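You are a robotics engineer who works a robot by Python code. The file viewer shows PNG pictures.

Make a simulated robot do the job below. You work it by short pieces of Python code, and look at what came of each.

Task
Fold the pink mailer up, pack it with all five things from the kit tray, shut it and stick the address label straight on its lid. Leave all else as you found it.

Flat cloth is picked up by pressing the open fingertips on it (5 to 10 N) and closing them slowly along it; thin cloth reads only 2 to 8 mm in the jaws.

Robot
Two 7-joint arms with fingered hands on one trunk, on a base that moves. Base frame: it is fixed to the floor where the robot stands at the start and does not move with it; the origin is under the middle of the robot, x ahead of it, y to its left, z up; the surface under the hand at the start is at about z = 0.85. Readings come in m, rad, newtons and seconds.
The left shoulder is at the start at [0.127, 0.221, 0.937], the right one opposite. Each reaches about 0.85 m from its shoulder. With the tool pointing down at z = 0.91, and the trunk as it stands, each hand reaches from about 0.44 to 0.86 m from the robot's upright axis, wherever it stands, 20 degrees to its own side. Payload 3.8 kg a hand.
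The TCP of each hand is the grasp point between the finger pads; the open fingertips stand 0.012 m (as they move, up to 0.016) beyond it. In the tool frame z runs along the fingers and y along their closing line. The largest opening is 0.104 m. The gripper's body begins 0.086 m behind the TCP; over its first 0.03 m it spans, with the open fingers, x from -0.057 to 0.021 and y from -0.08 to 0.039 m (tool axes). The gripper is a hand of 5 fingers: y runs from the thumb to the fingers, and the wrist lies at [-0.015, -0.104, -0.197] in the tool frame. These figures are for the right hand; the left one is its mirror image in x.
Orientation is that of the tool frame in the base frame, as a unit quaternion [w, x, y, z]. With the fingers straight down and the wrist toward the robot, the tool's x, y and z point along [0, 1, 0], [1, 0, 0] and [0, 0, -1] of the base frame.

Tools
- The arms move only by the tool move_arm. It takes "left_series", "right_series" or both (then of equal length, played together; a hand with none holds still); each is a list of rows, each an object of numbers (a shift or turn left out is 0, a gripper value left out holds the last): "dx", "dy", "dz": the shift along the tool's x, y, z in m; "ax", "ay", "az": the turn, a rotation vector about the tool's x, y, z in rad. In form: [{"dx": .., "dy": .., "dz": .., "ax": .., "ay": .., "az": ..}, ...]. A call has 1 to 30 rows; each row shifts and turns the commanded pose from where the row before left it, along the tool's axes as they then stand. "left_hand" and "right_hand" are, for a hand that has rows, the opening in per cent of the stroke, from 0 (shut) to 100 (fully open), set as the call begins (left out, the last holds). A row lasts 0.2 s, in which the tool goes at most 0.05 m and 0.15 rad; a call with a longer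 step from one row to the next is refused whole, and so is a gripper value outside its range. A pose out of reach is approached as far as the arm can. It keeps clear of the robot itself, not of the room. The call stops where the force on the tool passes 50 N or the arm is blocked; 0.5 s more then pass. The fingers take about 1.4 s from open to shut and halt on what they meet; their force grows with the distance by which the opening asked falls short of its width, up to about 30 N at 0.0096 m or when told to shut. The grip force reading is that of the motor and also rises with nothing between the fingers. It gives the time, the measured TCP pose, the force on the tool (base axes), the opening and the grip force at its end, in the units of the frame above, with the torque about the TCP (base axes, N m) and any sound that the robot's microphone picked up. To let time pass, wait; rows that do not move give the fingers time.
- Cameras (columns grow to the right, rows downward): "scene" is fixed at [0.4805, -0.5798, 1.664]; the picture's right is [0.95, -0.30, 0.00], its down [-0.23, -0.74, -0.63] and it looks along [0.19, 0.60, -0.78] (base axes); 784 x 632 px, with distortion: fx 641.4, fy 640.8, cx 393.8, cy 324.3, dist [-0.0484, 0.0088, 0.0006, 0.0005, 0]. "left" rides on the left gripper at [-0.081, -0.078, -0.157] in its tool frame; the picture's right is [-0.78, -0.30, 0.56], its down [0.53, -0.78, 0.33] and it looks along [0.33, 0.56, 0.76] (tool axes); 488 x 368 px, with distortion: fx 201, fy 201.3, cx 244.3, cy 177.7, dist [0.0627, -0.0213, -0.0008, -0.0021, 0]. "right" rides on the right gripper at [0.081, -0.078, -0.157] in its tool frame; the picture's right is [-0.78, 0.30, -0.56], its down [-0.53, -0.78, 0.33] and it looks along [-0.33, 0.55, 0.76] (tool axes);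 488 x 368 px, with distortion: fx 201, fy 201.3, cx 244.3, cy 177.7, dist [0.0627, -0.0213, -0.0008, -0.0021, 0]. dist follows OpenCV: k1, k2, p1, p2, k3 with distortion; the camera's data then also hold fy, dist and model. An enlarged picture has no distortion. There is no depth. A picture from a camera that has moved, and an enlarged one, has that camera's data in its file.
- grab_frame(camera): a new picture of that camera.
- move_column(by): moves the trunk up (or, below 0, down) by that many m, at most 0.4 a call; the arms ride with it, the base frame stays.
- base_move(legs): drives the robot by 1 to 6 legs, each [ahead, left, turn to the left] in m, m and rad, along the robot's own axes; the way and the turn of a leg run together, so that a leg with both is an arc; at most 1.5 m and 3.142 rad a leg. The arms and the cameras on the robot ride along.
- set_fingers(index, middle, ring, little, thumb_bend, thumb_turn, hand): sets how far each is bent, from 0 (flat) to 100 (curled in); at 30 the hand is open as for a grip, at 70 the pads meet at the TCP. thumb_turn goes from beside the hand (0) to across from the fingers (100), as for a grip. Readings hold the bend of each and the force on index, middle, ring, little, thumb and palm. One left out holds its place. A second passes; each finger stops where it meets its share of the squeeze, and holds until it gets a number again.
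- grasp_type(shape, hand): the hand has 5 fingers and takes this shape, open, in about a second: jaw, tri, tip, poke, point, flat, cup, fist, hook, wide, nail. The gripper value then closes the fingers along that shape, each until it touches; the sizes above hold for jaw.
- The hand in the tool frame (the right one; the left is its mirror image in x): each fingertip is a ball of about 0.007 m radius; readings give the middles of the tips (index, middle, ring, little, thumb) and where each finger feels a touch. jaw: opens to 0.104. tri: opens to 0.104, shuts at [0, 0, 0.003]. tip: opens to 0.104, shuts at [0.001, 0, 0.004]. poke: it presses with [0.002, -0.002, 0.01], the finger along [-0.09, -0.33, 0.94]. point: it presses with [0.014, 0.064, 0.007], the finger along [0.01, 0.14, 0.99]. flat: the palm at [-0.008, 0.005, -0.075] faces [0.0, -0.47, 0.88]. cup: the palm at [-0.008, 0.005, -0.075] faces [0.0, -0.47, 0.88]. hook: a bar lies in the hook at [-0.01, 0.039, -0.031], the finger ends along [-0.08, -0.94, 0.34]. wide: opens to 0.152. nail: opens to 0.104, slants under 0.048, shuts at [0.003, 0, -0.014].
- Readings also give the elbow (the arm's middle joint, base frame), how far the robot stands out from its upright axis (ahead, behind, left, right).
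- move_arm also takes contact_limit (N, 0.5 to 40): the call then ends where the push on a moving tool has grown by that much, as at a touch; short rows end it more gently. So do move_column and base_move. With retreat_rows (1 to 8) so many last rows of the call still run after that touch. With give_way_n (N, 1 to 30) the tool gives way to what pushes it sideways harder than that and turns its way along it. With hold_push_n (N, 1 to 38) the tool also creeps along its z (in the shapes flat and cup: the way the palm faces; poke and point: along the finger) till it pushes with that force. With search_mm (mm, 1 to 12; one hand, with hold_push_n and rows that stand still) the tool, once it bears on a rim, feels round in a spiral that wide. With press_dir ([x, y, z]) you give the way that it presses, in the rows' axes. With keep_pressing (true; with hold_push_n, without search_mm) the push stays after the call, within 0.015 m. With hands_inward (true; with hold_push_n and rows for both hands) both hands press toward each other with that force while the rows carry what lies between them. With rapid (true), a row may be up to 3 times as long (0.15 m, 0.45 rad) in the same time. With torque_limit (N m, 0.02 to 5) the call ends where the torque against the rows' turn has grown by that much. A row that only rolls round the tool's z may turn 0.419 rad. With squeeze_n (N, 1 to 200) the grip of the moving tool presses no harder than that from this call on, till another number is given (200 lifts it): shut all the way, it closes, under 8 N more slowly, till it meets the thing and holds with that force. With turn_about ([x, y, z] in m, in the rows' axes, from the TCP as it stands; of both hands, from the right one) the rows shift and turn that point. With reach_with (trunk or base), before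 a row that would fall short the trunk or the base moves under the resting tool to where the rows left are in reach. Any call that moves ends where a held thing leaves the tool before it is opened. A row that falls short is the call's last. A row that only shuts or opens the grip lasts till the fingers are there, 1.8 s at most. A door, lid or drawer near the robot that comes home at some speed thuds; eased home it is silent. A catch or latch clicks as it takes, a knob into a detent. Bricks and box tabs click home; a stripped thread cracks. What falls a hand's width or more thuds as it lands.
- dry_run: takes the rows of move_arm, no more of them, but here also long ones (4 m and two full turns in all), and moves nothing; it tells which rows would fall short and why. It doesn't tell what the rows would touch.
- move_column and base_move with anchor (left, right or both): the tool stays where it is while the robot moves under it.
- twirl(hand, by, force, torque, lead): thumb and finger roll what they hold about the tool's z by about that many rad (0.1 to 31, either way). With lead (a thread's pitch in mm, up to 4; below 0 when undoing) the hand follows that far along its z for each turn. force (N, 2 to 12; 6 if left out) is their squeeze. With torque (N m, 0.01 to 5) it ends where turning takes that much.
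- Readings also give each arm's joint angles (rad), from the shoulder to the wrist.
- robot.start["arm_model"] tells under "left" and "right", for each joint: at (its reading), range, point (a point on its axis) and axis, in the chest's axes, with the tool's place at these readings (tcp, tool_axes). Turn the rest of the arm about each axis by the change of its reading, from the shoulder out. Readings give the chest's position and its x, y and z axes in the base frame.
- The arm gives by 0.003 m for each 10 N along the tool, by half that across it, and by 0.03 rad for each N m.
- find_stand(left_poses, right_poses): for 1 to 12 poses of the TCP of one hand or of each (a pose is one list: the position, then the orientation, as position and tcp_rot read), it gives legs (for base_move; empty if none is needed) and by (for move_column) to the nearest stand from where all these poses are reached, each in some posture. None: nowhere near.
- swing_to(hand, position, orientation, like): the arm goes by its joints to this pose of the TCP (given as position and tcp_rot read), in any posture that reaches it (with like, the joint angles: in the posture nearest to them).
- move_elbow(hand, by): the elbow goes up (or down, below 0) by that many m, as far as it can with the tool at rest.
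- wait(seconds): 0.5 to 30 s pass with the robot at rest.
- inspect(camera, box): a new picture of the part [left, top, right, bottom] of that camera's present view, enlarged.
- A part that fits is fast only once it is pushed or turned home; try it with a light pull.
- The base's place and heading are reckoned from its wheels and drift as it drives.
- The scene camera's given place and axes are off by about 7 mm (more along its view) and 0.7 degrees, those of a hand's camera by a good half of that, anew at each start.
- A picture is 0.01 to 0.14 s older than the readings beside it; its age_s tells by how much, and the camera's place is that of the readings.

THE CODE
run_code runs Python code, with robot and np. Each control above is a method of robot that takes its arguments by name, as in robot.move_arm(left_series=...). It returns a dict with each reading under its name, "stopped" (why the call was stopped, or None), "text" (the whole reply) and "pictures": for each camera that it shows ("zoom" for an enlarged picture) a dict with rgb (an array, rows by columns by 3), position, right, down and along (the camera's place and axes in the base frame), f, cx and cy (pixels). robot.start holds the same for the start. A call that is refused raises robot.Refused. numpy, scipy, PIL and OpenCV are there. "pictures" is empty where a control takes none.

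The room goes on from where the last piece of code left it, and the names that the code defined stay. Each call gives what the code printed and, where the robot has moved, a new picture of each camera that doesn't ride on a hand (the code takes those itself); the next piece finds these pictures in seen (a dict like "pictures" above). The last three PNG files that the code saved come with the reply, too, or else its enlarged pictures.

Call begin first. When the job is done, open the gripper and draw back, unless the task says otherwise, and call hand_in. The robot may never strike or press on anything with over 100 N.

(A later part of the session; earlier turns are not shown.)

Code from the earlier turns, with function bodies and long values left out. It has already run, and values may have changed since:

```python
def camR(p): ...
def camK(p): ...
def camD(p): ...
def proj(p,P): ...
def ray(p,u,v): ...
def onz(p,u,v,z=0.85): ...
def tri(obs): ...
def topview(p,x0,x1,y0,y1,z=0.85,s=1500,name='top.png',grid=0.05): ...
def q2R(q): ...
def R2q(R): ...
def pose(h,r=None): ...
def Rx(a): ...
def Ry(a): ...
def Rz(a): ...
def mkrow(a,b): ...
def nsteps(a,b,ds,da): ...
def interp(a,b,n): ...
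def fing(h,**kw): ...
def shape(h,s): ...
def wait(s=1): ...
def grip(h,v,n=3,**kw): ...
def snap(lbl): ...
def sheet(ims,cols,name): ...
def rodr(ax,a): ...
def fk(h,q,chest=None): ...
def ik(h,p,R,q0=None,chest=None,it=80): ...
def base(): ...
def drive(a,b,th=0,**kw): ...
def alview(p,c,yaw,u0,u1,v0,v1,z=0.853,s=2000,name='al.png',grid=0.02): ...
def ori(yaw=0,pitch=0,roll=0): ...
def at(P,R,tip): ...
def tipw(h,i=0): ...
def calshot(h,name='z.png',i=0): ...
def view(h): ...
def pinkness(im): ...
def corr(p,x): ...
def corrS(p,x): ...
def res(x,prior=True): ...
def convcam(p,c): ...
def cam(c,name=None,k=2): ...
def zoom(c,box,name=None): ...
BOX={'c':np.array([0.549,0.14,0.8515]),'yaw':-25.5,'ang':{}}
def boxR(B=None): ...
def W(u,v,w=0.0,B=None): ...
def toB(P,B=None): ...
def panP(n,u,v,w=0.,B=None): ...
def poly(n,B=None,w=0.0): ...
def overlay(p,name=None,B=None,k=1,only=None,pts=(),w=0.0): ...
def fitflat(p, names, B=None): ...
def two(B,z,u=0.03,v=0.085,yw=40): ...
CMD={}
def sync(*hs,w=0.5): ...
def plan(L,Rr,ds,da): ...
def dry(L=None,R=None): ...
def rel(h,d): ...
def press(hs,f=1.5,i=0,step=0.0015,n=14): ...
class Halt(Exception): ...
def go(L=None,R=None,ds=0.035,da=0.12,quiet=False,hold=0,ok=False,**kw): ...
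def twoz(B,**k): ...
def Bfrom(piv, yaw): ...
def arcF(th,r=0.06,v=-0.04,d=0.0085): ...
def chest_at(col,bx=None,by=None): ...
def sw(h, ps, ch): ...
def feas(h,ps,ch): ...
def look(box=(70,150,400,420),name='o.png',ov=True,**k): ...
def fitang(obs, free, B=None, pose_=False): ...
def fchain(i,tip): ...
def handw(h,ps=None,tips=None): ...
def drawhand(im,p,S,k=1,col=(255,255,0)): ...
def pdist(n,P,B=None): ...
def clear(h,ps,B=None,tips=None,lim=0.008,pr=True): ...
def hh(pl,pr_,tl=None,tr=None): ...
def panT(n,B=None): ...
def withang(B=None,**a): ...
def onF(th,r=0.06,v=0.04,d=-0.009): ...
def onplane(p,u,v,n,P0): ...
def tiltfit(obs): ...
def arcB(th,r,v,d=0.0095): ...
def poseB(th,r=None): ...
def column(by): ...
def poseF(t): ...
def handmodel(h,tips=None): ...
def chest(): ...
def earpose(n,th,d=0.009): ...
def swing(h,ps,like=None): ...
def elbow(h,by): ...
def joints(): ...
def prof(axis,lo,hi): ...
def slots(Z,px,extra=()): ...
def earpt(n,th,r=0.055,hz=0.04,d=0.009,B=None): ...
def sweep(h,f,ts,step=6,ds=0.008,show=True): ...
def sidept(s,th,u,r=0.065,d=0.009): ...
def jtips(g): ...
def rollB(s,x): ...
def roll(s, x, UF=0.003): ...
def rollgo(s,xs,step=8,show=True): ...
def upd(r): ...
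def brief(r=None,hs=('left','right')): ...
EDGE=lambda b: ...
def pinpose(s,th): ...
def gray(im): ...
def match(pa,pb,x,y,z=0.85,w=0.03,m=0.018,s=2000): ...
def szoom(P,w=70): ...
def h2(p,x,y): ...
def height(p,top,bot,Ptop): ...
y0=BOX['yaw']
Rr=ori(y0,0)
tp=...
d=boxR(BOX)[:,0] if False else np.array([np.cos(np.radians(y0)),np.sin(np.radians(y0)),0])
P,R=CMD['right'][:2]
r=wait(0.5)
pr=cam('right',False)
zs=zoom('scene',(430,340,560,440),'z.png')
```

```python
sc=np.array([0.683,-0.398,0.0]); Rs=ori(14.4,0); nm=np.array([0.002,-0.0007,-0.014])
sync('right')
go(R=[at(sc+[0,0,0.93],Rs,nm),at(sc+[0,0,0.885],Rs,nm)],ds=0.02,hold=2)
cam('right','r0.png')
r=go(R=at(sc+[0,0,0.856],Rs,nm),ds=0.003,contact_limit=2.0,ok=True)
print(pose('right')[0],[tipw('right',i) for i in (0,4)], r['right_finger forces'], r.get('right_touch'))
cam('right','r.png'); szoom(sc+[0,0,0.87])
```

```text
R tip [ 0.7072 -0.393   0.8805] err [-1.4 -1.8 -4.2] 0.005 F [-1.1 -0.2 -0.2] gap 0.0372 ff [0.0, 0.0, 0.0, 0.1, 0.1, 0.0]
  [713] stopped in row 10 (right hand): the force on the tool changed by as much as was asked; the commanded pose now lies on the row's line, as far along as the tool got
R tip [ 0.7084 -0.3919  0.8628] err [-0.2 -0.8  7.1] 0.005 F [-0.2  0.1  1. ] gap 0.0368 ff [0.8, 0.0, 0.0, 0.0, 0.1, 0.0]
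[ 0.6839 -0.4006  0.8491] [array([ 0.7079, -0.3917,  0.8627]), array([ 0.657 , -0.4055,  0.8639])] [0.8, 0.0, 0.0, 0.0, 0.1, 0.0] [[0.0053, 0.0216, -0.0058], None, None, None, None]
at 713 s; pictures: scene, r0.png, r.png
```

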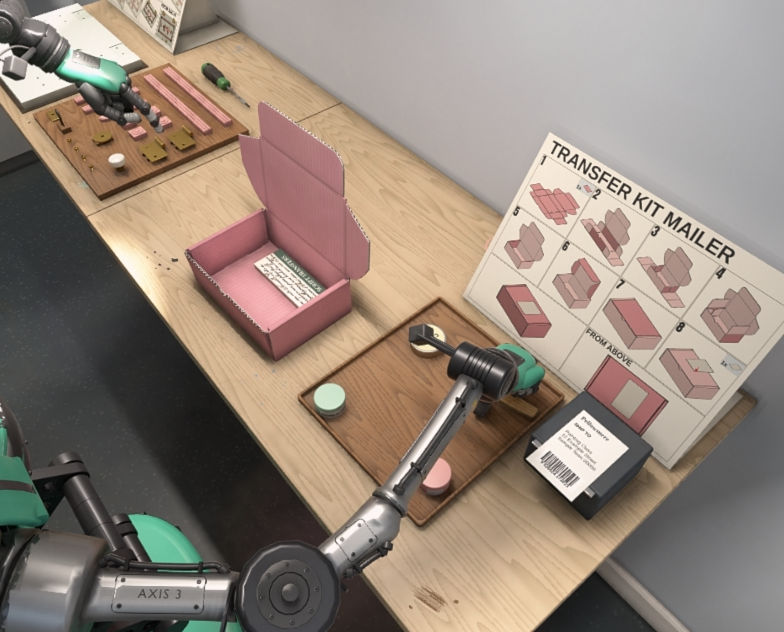

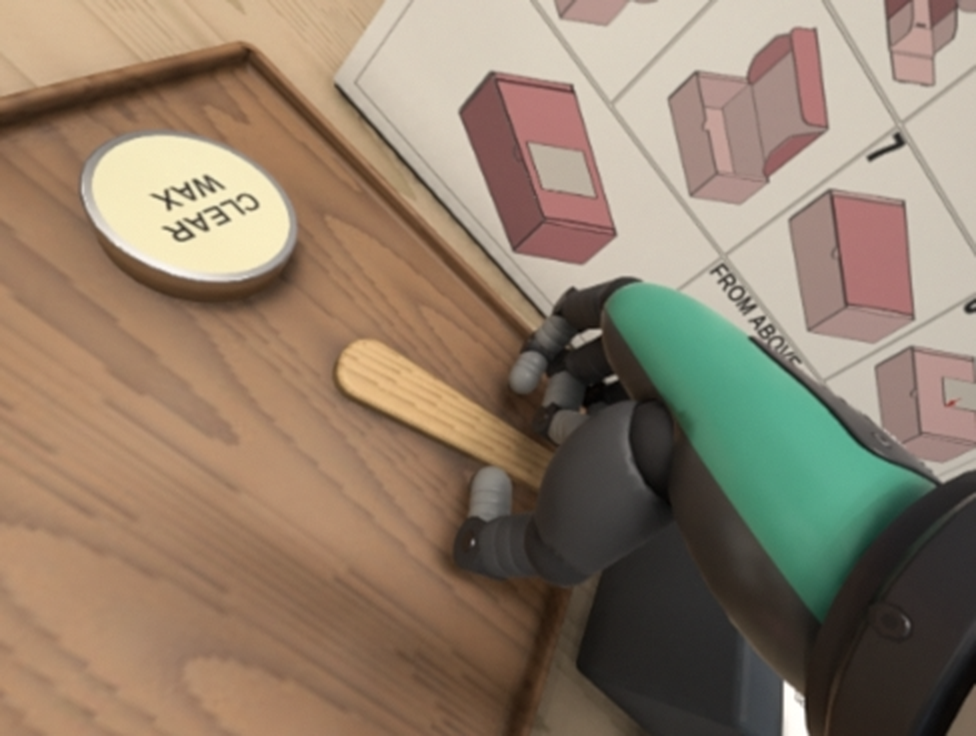

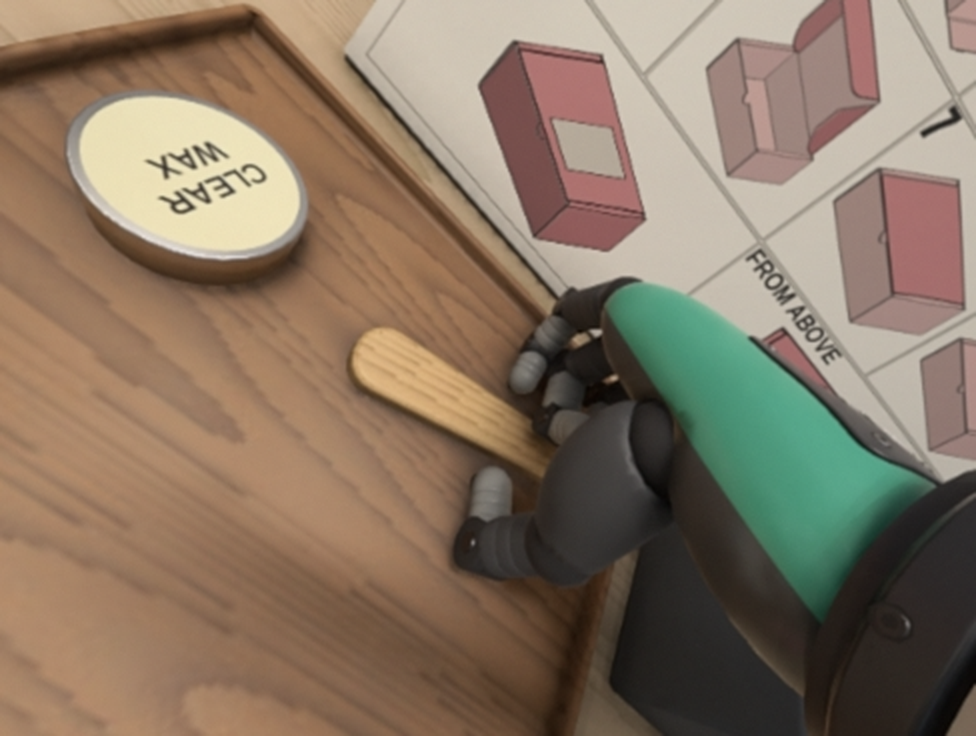

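```python
r=grip('right',0,n=8,squeeze_n=5,hold_push_n=2.5)
brief(); print(r['right_fingertips'], r.get('right_touch'))
sync('right')
P,R=CMD['right'][:2]
go(R=(P+np.array([0,0,0.032]),R),ds=0.008)
cam('right','r.png'); zoom('scene',(430,320,580,440),'z.png');
```

```text
L tip [0.503  0.2403 1.0603] err [ 1.5 -0.7  0.1] 0.005 F [ 0.9 -0.4  0.1] gap 0.026 ff [0.0, 0.0, 0.1, 0.1, 0.1, 0.0]
R tip [ 0.6984 -0.3927  0.8627] err [ 0.2  0.9 -0.2] 0.002 F [-0.6  0.4  3.1] gap 0.0173 ff [8.7, 0.0, 0.1, 0.0, 7.1, 0.1]
[[0.0033, 0.0156, -0.0138], [-0.0086, -0.0029, -0.0574], [-0.0256, -0.0037, -0.0634], [-0.0369, -0.0061, -0.0698], [0.0024, -0.018, -0.0153]] [[0.002, 0.0116, -0.0102], None, None, None, [0.0032, -0.0116, -0.0145]]
R tip [ 0.6993 -0.3948  0.8938] err [-0.  -1.4 -0.1] 0.004 F [ 0.4  0.4 -0.6] gap 0.017 ff [5.6, 0.1, 0.1, 0.0, 5.7, 0.1]
at 718 s; pictures: scene, r.png, z.png
```

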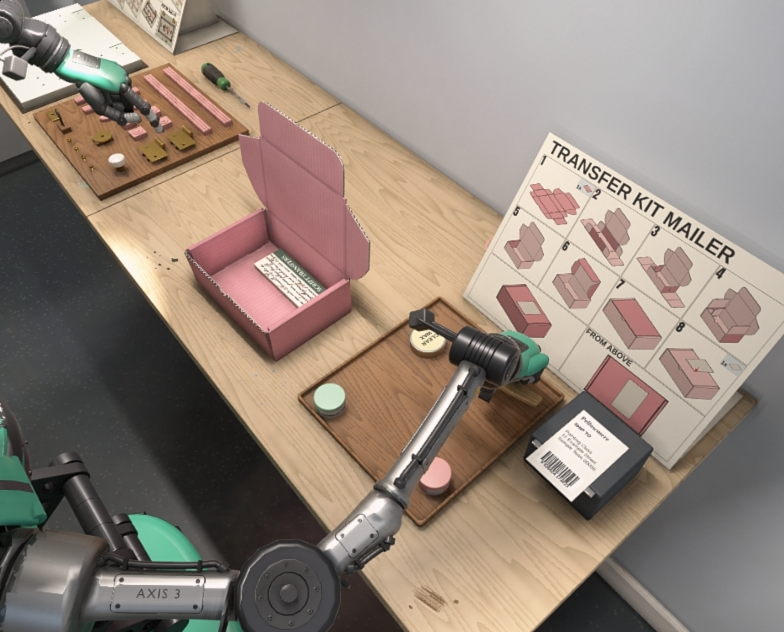

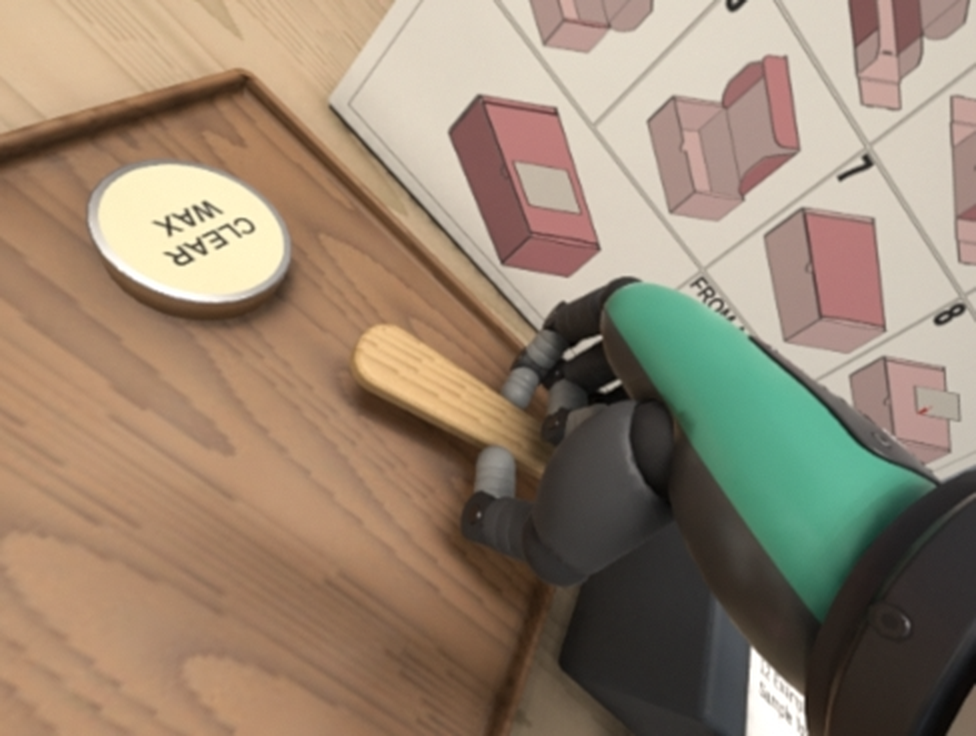

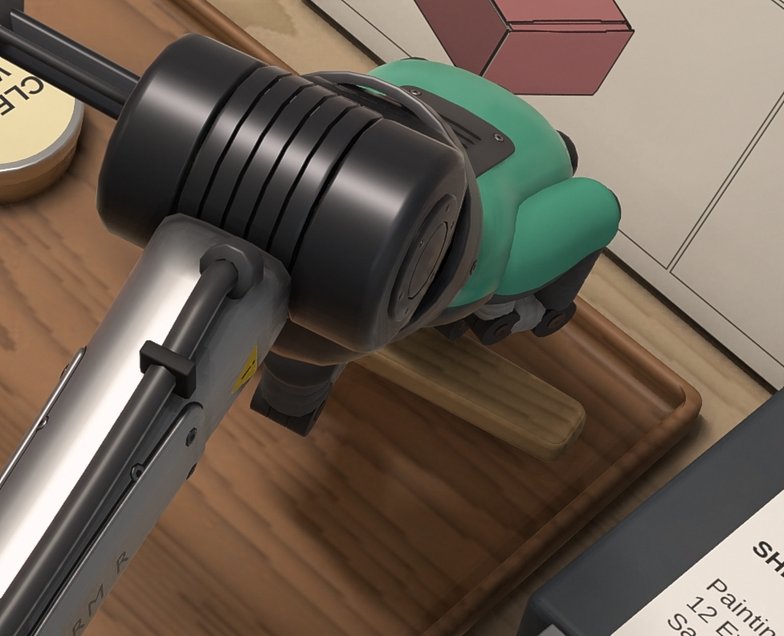

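```python
r=wait(0.5); tp=np.array(r['right_fingertips']); nm=(tp[0]+tp[4])/2
for pt in (0,10,15):
  for u in (0.025,0.03,0.035):
    print(pt,u,end=' '); clear('right',at(W(u,0,0.019),ori(y0,pt),nm),tips=tp,lim=0.02)
path=[at(np.array([0.66,-0.39,0.95]),Rs,nm),at(np.array([0.54,-0.30,0.985]),ori(8,0),nm),at(np.array([0.51,-0.2,0.985]),ori(y0,0),nm),at(W(-0.01,0,0.13),ori(y0,0),nm),at(W(0.005,0,0.07),ori(y0,5),nm)]
go(R=path,ds=0.022,da=0.08)
cam('right','r.png');
```

```text
0 0.025 r ['base:ix3 10', 'B:ix1 -8', 'lid:ix1 12', 'table:ix3 13']
0 0.03 r ['base:ix3 10', 'B:ix1 -10', 'lid:ix1 8', 'table:ix3 13']
0 0.035 r ['base:ix3 10', 'B:ix1 -10', 'lid:md1 4', 'table:ix3 13']
10 0.025 r ['base:th3 9', 'B:ix1 -2', 'lid:ix1 12', 'table:th3 12']
10 0.03 r ['base:th3 9', 'B:ix1 -7', 'lid:ix1 9', 'table:th3 12']
10 0.035 r ['base:th3 9', 'B:ix1 -11', 'lid:ix1 6', 'table:th3 12']
15 0.025 r ['base:th3 7', 'F:wrist 14', 'B:ix1 1', 'lid:ix1 11', 'table:th3 10']
15 0.03 r ['base:th3 7', 'F:wrist 15', 'B:ix1 -4', 'lid:ix1 8', 'table:th3 10']
15 0.035 r ['base:th3 7', 'F:wrist 17', 'B:ix1 -9', 'lid:ix1 6', 'table:th3 10']
R tip [ 0.5529 -0.0157  0.9196] err [ 1.   0.1 -2.4] 0.005 F [-0.1 -0.8 -0.3] gap 0.0175 ff [6.5, 0.0, 0.0, 0.0, 6.5, 0.1]
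at 725 s; pictures: scene, r.png
```

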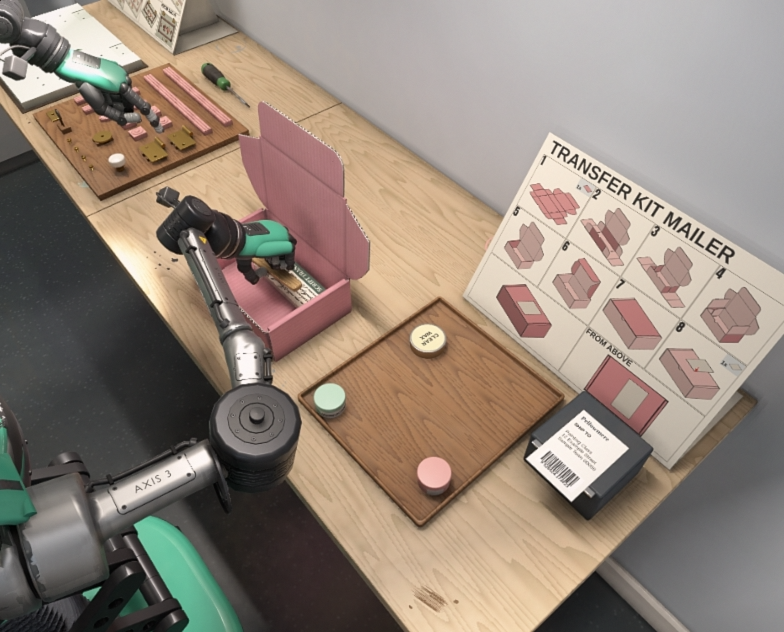

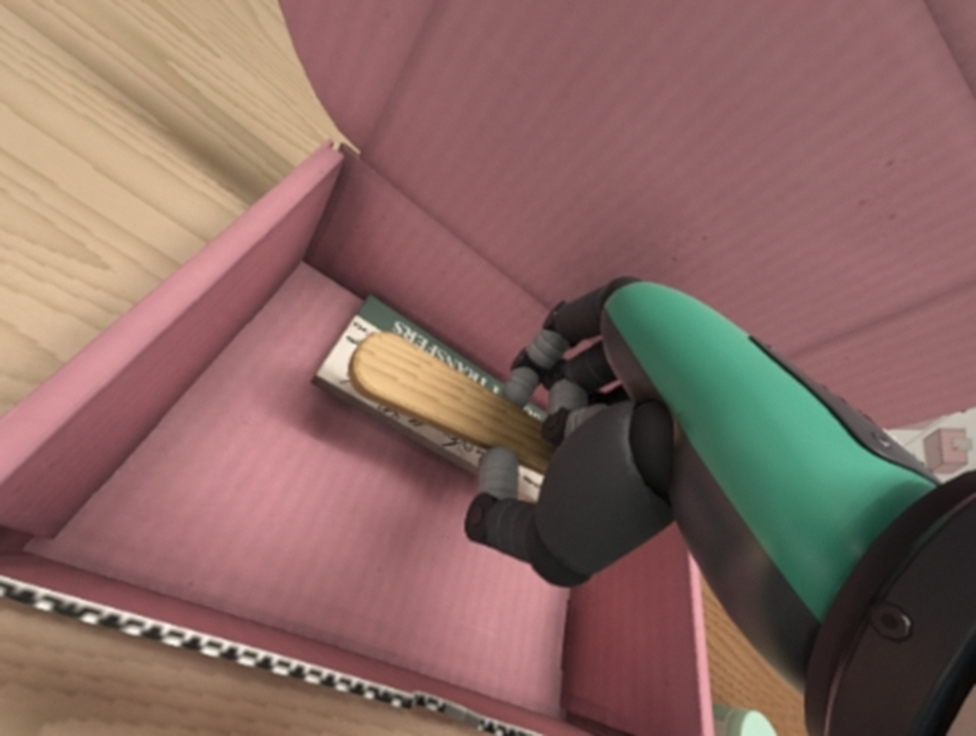

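```python
for pt in (18,22,26,30):
  for u in (0.022,0.026,0.03):
    print(pt,u,end=' '); clear('right',at(W(u,0,0.021),ori(y0,pt),nm),tips=tp,lim=0.02)
```

```text
18 0.022 r ['base:th3 8', 'F:wrist 10', 'B:ix1 6', 'lid:ix1 12', 'table:th3 11']
18 0.026 r ['base:th3 8', 'F:wrist 10', 'B:ix1 2', 'lid:ix1 9', 'table:th3 11']
18 0.03 r ['base:th3 8', 'F:wrist 11', 'B:ix1 -2', 'lid:ix1 6', 'table:th3 11']
22 0.022 r ['base:th3 7', 'F:wrist 3', 'B:ix1 9', 'lid:ix1 13', 'table:th3 10']
22 0.026 r ['base:th3 7', 'F:wrist 2', 'B:ix1 5', 'lid:ix1 9', 'table:th3 10']
22 0.03 r ['base:th3 7', 'F:wrist 3', 'B:ix1 1', 'lid:ix1 6', 'table:th3 10']
26 0.022 r ['base:th2 4', 'F:wrist -4', 'B:ix1 12', 'lid:ix1 14', 'table:th2 7']
26 0.026 r ['base:th2 4', 'F:wrist -5', 'B:ix1 8', 'lid:ix1 11', 'table:th2 7']
26 0.03 r ['base:th2 4', 'F:wrist -5', 'B:ix1 4', 'lid:ix1 7', 'table:th2 7']
30 0.022 r ['base:th2 1', 'F:wrist -9', 'B:ix2 15', 'lid:ix1 17', 'table:th2 4']
30 0.026 r ['base:th2 1', 'F:wrist -11', 'B:ix2 11', 'lid:ix1 13', 'table:th2 4']
30 0.03 r ['base:th2 1', 'F:wrist -12', 'B:ix2 7', 'lid:ix1 9', 'table:th2 4']
at 725 s; pictures: none, as the robot has not moved
```

```python
Rp=ori(y0,17)
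go(R=[at(W(0.015,0,0.05),Rp,nm),at(W(0.022,0,0.033),Rp,nm)],ds=0.01,da=0.06,hold=1)
r=go(R=at(W(0.022,0,0.012),Rp,nm),ds=0.002,contact_limit=1.2,ok=True)
print(toB(tipw('right',0)),toB(tipw('right',4)),r['right_touch'])
cam('right','r.png'); look(ov=False)
```

```text
R tip [ 0.5684 -0.0135  0.8869] err [-0.1  1.3 -1.7] 0.006 F [ 0.6 -0.4  0.1] gap 0.0181 ff [5.7, 0.0, 0.1, 0.0, 5.7, 0.1]
  [728] stopped in row 6 (right hand): the force on the tool changed by as much as was asked; the commanded pose now lies on the row's line, as far along as the tool got
R tip [ 0.5694 -0.0151  0.8795] err [ 0.9 -0.3 11.9] 0.006 F [-0.1 -0.5 -0.1] gap 0.0174 ff [6.4, 0.0, 0.0, 0.0, 6.3, 0.1]
[ 0.0395 -0.0002  0.028 ] [ 0.006  -0.001   0.0198] [[0.0023, 0.0115, -0.013], None, None, None, [0.0021, -0.0125, -0.0139]]
at 729 s; pictures: scene, r.png, o.png
```

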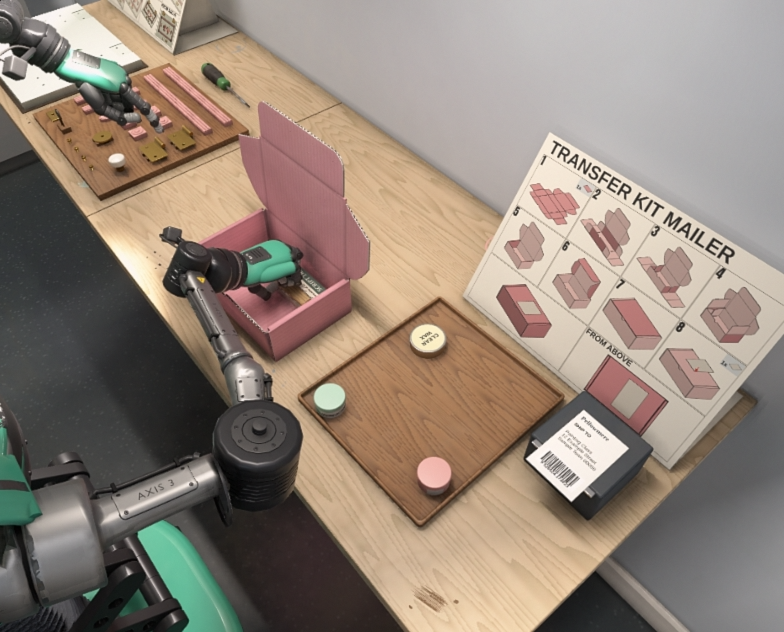

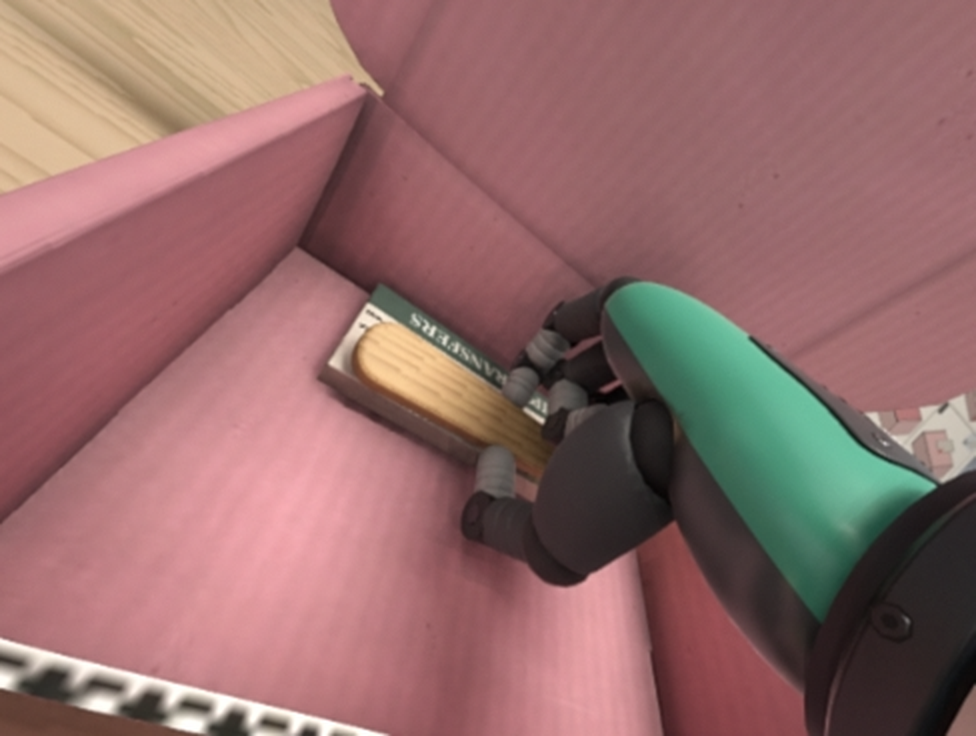

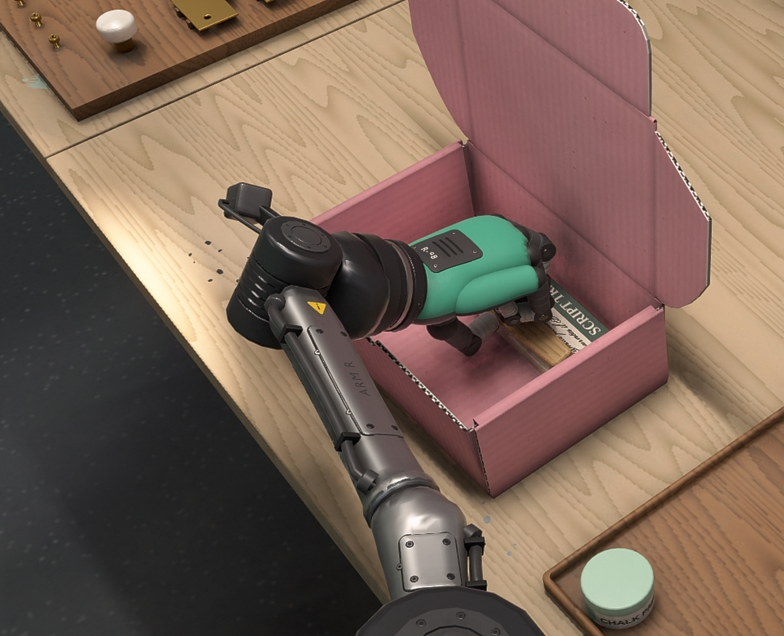

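```python
sync('right'); P,R=CMD['right'][:2]
go(R=(P+np.array([0,0,-0.0015]),R),hold=2)
grip('right',26,n=4,squeeze_n=200); brief()
P,R=CMD['right'][:2]
go(R=[(P+np.array([-0.002,0,0.015]),R),at(W(0.0,0,0.06),ori(y0,5),nm)],ds=0.008,da=0.06)
pr=cam('right','r.png')
topview(pr,0.43,0.63,-0.15,0.12,z=0.866,s=2800,name='top.png')
```

```text
R tip [ 0.5696 -0.0151  0.879 ] err [0.  0.1 0.9] 0.0 F [-0.  -0.1  2.8] gap 0.0178 ff [7.3, 0.0, 0.0, 0.0, 8.0, 0.0]
L tip [0.5033 0.2402 1.06  ] err [ 1.8 -0.7 -0.2] 0.005 F [ 0.2  0.7 -0.1] gap 0.026 ff [0.0, 0.0, 0.0, 0.0, 0.0, 0.1]
R tip [ 0.5732 -0.0155  0.8808] err [-1.2  0.5  0.3] 0.0 F [ 0.2 -0.8  0.3] gap 0.0268 ff [0.0, 0.0, 0.0, 0.0, 0.0, 0.0]
R tip [ 0.5505 -0.0151  0.9112] err [-1.7  1.7 -2.2] 0.005 F [-0.3 -0.1  0.5] gap 0.0268 ff [0.0, 0.1, 0.0, 0.0, 0.0, 0.0]
at 733 s; pictures: scene, r.png, top.png
```

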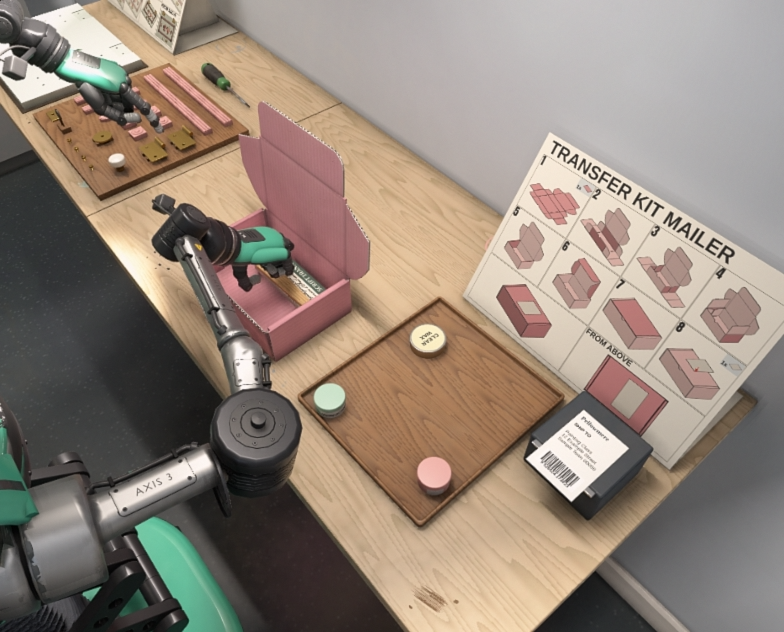

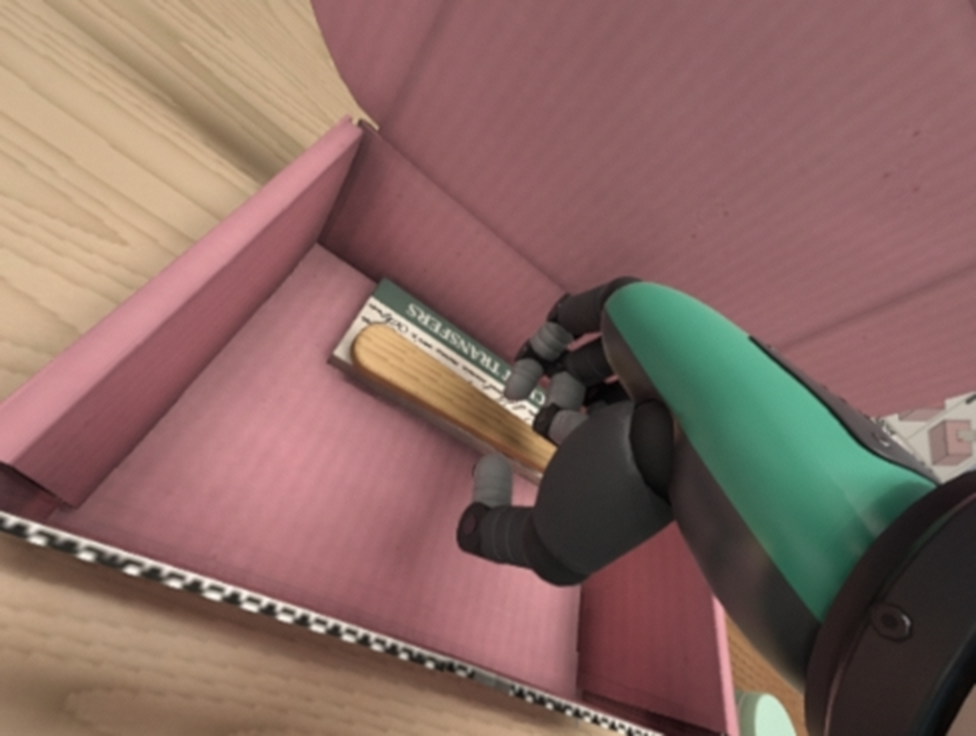

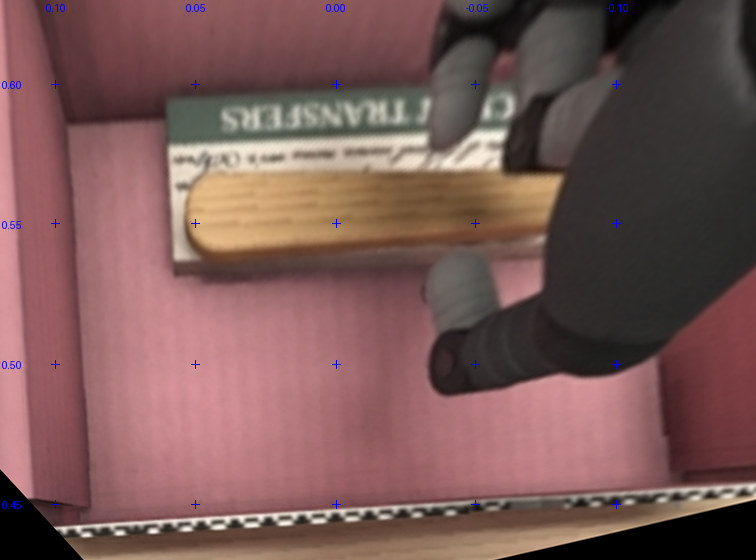

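```python
go(R=(W(0.0,0,0.06),ori(y0,0)),quiet=True)
r=fing('right',thumb_bend=32,thumb_turn=100)
r=fing('right',index=100,middle=100,ring=100,little=100)
r=wait(0.6)
r=fing('right',thumb_bend=66); r=wait(0.6)
print(r['right_bend'],r['right_fingertips'],r['right_finger forces'])
tp=np.array(r['right_fingertips'])
for pt in (0,10,18):
  for ut in (0.0,0.022):
    ps=at(W(ut,0,0.0195),ori(y0,pt),tp[4]); print(pt,ut,toB(ps[0]),end=' '); clear('right',ps,tips=tp,lim=0.02)
```

```text
[100.0, 100.0, 100.0, 100.0, 37.0, 99.0] [[0.0058, -0.0062, -0.0572], [-0.0093, -0.0074, -0.0576], [-0.0251, -0.0092, -0.062], [-0.0364, -0.0091, -0.0673], [-0.0007, -0.0113, 0.002]] [0.1, 0.0, 0.0, 0.0, 0.1, 0.0]
0 0.0 [0.0113 0.0007 0.0215] r ['base:th3 11', 'table:th3 14']
0 0.022 [0.0333 0.0007 0.0215] r ['base:th3 11', 'B:md1 11', 'lid:md1 7', 'table:th3 14']
10 0.0 [0.0108 0.0007 0.0234] r ['base:th3 11', 'table:th3 14']
10 0.022 [0.0328 0.0007 0.0234] r ['base:th3 11', 'table:th3 14']
18 0.0 [0.0101 0.0007 0.0249] r ['base:th3 11', 'table:th3 14']
18 0.022 [0.0321 0.0007 0.0249] r ['base:th3 11', 'table:th3 14']
at 739 s; pictures: scene
```

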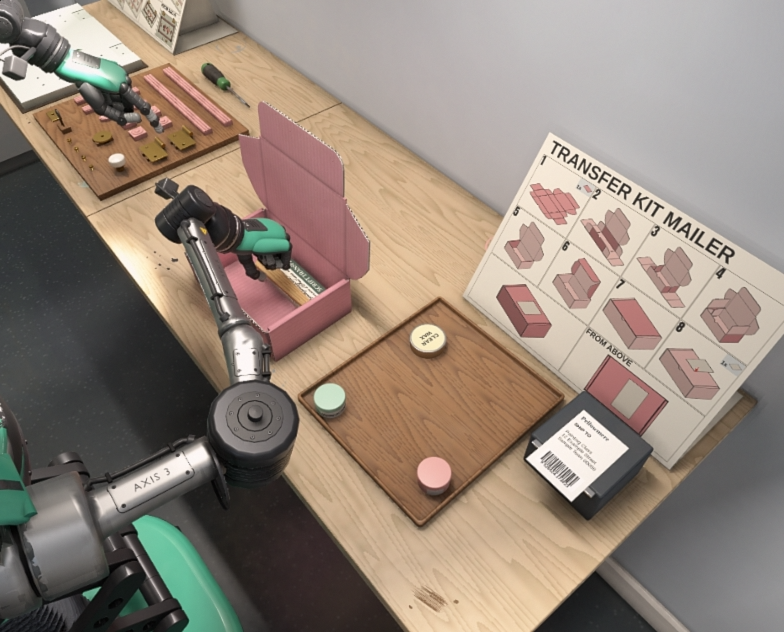

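```python
Rp=ori(y0,5)
go(R=[at(W(-0.003,0,0.04),Rp,tp[4]),at(W(-0.003,0,0.0205),Rp,tp[4])],ds=0.006,hold=2)
print(toB(tipw('right',4)))
e=toB(tipw('right',4))[2]-0.0205
go(R=at(W(0.026,0,0.0205-e),Rp,tp[4]),ds=0.003,contact_limit=2.5,ok=True)
print(toB(tipw('right',4)))
go(R=[at(W(0.015,0,0.03),Rp,tp[4]),at(W(-0.005,0,0.07),Rp,tp[4]),at(W(-0.02,0,0.125),ori(y0,0),tp[4])],ds=0.015)
pr=cam('right','r.png')
topview(pr,0.43,0.63,-0.15,0.12,z=0.866,s=2800,name='top.png')
```

```text
R tip [ 0.524  -0.0112  0.9322] err [-3.3 -1.3  0.3] 0.002 F [-0.5 -0.4 -0.4] gap 0.0447 ff [0.0, 0.1, 0.0, 0.0, 0.0, 0.1]
[-0.0064 -0.0011  0.0208]
R tip [ 0.5534 -0.0081  0.9326] err [-3.   0.2  1.1] 0.002 F [ 0.2  0.  -0.4] gap 0.0499 ff [0.1, 0.1, 0.0, 0.1, 0.0, 0.1]
[0.0059 0.006  0.019 ]
R tip [ 0.5106 -0.01    1.0378] err [-4.7  0.6  1.7] 0.005 F [-0.6 -0.9 -0.2] gap 0.0499 ff [0.1, 0.0, 0.1, 0.0, 0.0, 0.0]
at 746 s; pictures: scene, r.png, top.png
```

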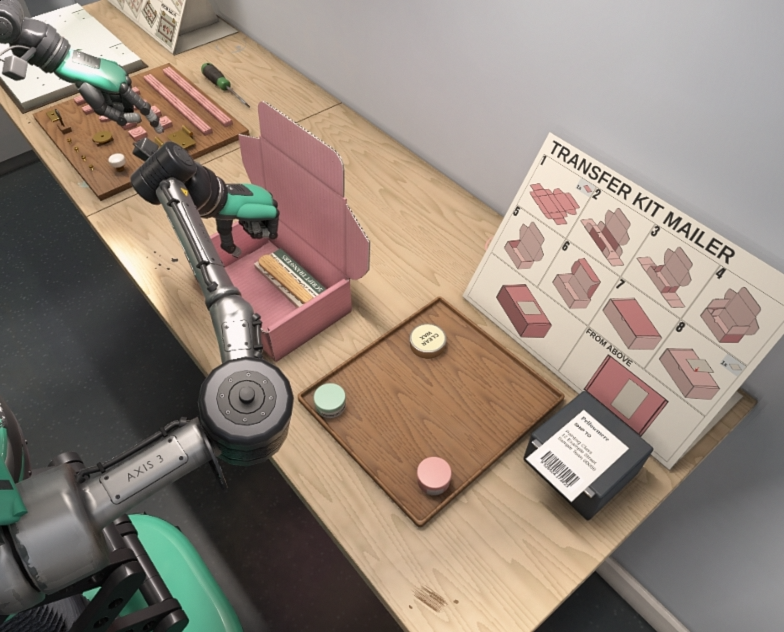

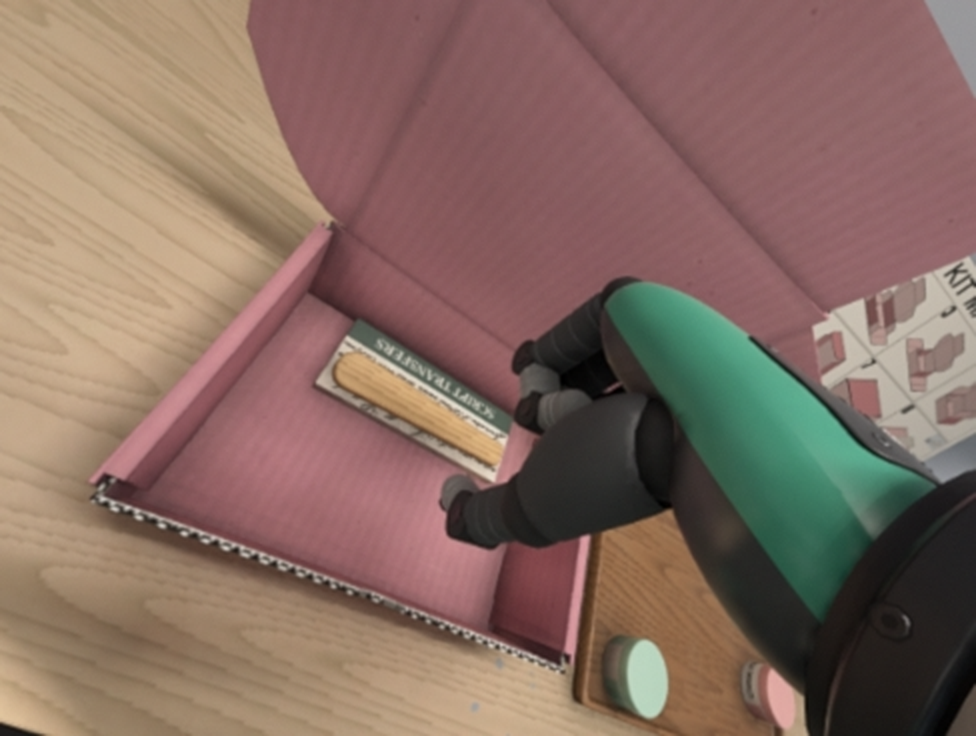

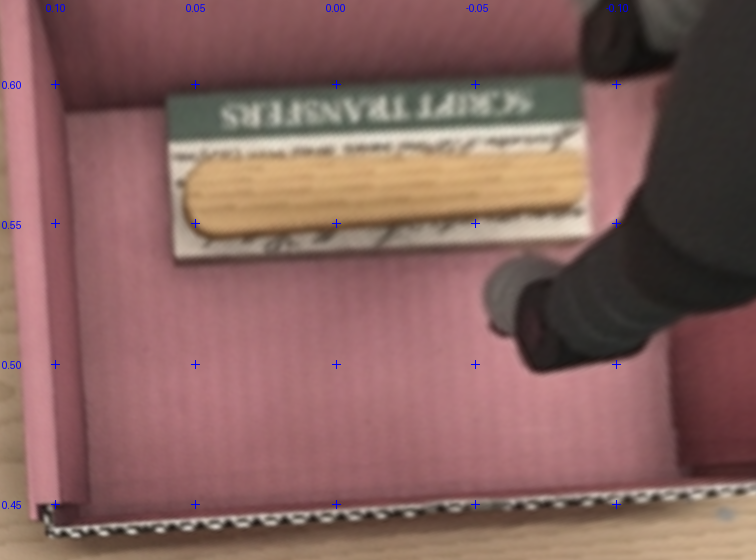

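```python
go(R=[(np.array([0.50,-0.22,0.99]),ori(5,0)),(np.array([0.58,-0.28,0.97]),ori(10,0))],quiet=True)
shape('right','tri'); grip('right',74,n=3); sync('right')
go(R=(np.array([0.665,-0.266,0.925]),ori(10,0)),hold=1)
pr=cam('right','r.png')
topview(pr,0.60,0.73,-0.33,-0.20,z=0.8725,s=5000,name='top.png',grid=0.01)
```

```text
R tip [ 0.7079 -0.2521  0.9214] err [-0.4 -2.4  0.4] 0.006 F [0.4 0.1 0.1] gap 0.0755 ff [0.0, 0.0, 0.0, 0.1, 0.0, 0.0]
at 753 s; pictures: scene, r.png, top.png
```

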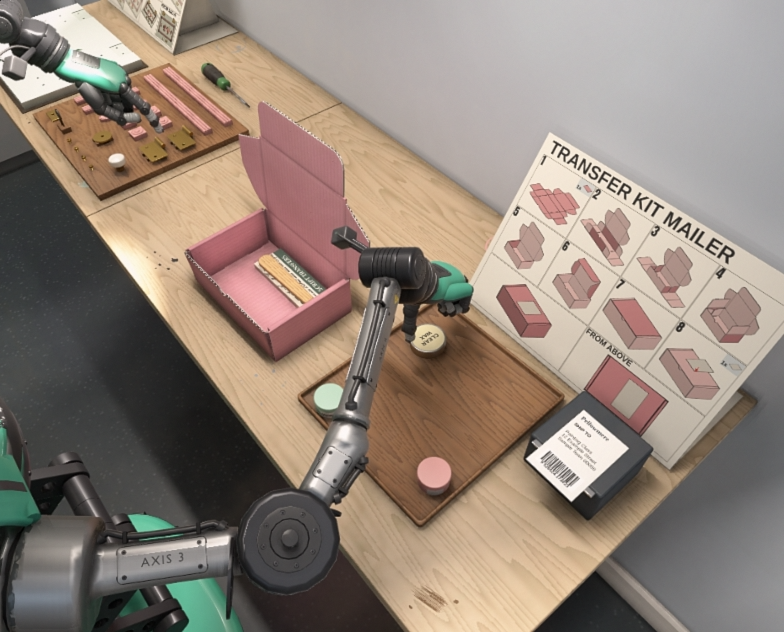

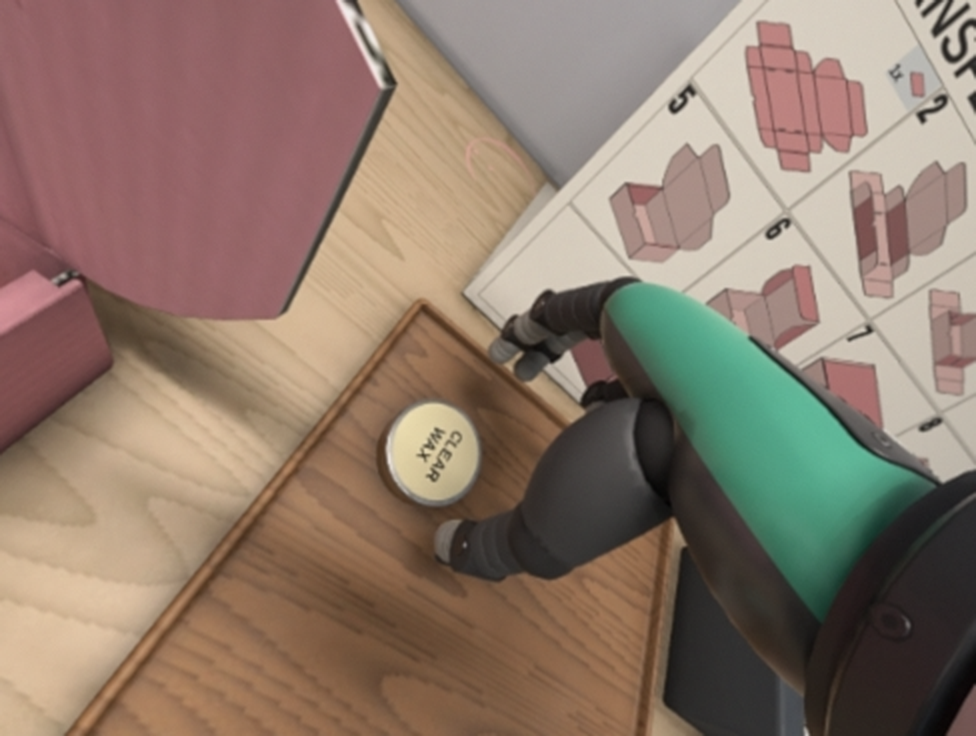

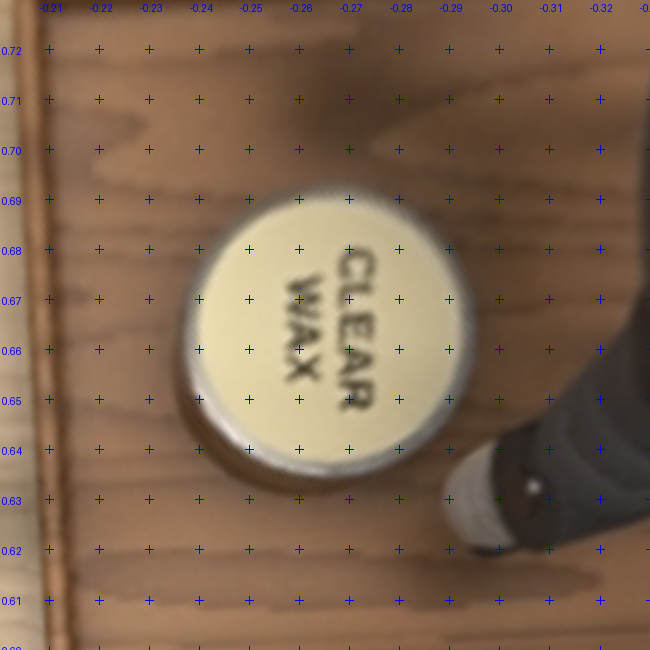

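```python
wc=np.array([0.664,-0.266,0.0]); Rw=ori(30,0)
go(R=[(wc+[0,0,0.915],Rw)],hold=1,quiet=True)
clear('right',(wc+[0,0,0.868],Rw),tips=jtips(74),lim=0.03)
go(R=(wc+[0,0,0.882],Rw),ds=0.012,hold=2)
def fixerr(h):
    # move the commanded pose so that the measured one lands on the wanted one
    P,R=CMD[h][:2]; e=pose(h)[0]-P
    return e
e=fixerr('right'); print(e)
go(R=(wc+[0,0,0.869]-e,Rw),ds=0.003,contact_limit=2.0,ok=True)
print(pose('right')[0],[tipw('right',i) for i in (0,1,4)])
cam('right','r.png');
```

```text
r ['table:md3 6']
R tip [ 0.6983 -0.2374  0.877 ] err [-0.8 -1.5 -1.2] 0.004 F [-0.6 -0.1  0.1] gap 0.0755 ff [0.1, 0.0, 0.1, 0.1, 0.1, 0.1]
[-0.0008 -0.0015 -0.0012]
R tip [ 0.6985 -0.2328  0.8654] err [-1.4  1.5 -1. ] 0.006 F [ 0.3 -0.6 -0.1] gap 0.0755 ff [0.1, 0.0, 0.0, 0.1, 0.0, 0.0]
[ 0.6634 -0.263   0.8692] [array([ 0.6985, -0.2328,  0.8654]), array([ 0.707 , -0.2483,  0.8643]), array([ 0.6233, -0.2868,  0.8657])]
at 756 s; pictures: scene, r.png
```

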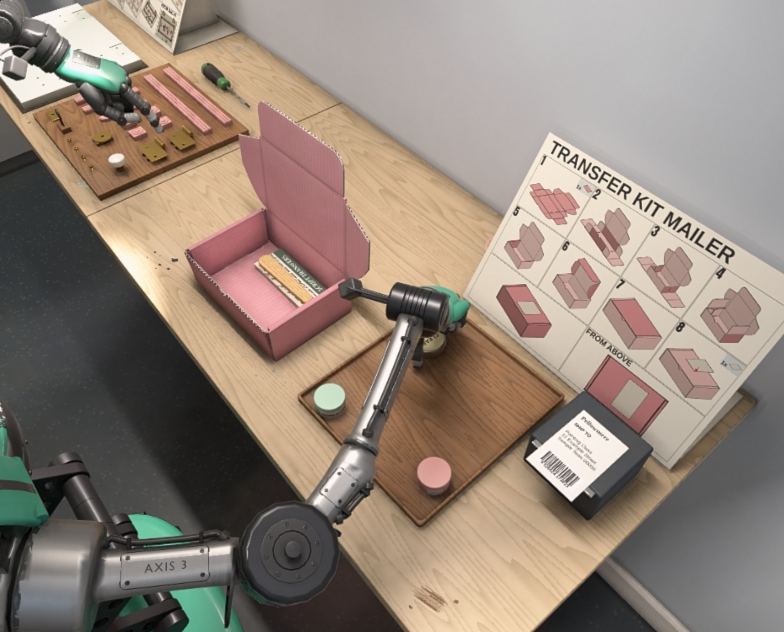

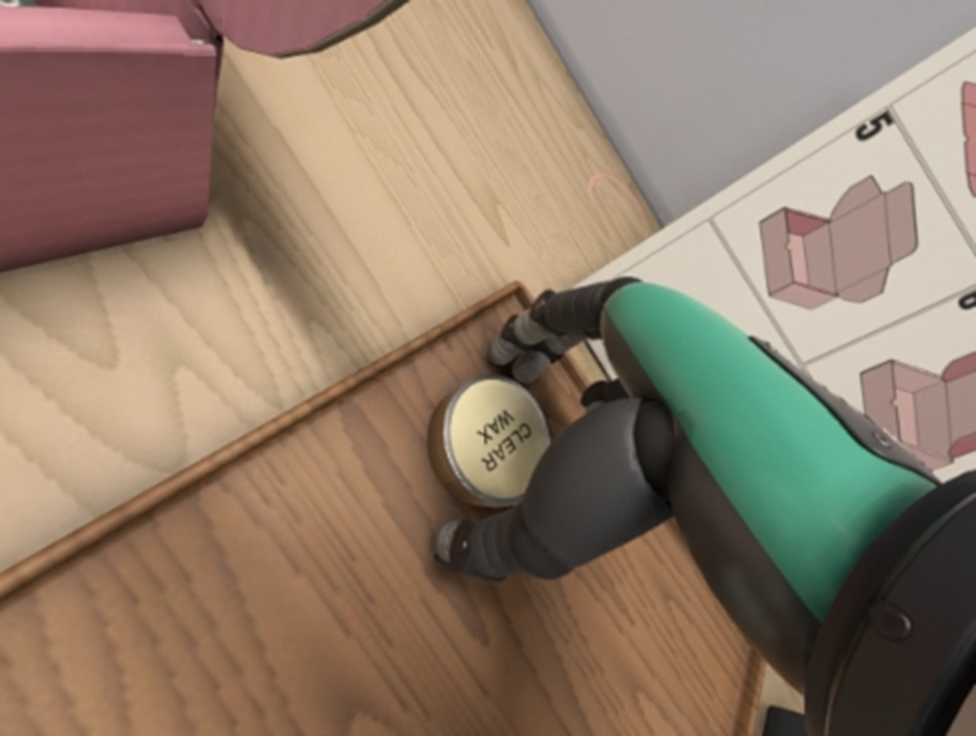

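```python
P,R=CMD['right'][:2]
go(R=(P+np.array([0.0005,-0.0025,-0.0005]),R),hold=1,quiet=True)
r=grip('right',30,n=6,squeeze_n=8); brief(); print(r['right_fingertips'],r['right_touch'])
P,R=CMD['right'][:2]
go(R=(P+np.array([0,0,0.04]),R),ds=0.01)
R90=ori(y0+88,0)
path=[(np.array([0.60,-0.29,0.96]),ori(35,0)),(np.array([0.50,-0.24,0.975]),ori(55,0)),(np.array([0.495,-0.12,0.975]),ori(80,0)),(W(-0.024,0.012,0.115),R90),(W(-0.024,0.012,0.035),R90)]
print(dry(None,path)['text'])
for ps in path: clear('right',ps,tips=jtips(58),lim=0.025)
clear('right',(W(-0.024,0.012,0.015),R90),tips=jtips(68),lim=0.025)
cam('right','r.png');
```

```text
L tip [0.5034 0.2402 1.06  ] err [ 1.9 -0.8 -0.2] 0.005 F [ 1.  -0.3 -0.1] gap 0.026 ff [0.0, 0.0, 0.1, 0.1, 0.0, 0.0]
R tip [ 0.6873 -0.2426  0.8645] err [-1.4  0.6 -1.7] 0.004 F [-0.6 -0.6  0.6] gap 0.05 ff [4.8, 3.6, 0.0, 0.0, 8.0, 0.0]
[[0.0089, 0.0321, 0.0035], [-0.0086, 0.0327, 0.0035], [-0.025, -0.0059, -0.0646], [-0.037, -0.0071, -0.0692], [-0.0001, -0.0333, 0.0035]] [[0.0066, 0.0271, 0.0029], [-0.0064, 0.0271, 0.0035], None, None, [-0.0002, -0.0285, 0.0029]]
R tip [ 0.6886 -0.2426  0.9055] err [-0.1  0.6 -0.7] 0.006 F [ 0.   0.3 -0.6] gap 0.05 ff [4.8, 3.4, 0.0, 0.1, 7.8, 0.0]
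every row is in reach
right fingertips at the last pose, as now bent (base frame): [[0.451, 0.207, 0.882], [0.468, 0.214, 0.882], [0.497, 0.187, 0.951], [0.508, 0.191, 0.956], [0.485, 0.15, 0.882]]
every row is in reach
right fingertips at the last pose, as now bent (base frame): [[0.451, 0.207, 0.882], [0.468, 0.214, 0.882], [0.497, 0.187, 0.951], [0.508, 0.191, 0.956], [0.485, 0.15, 0.882]]
r []
r []
r []
r []
r ['base:ix3 23']
r ['base:md3 2', 'table:md3 5']
at 760 s; pictures: scene, r.png
```

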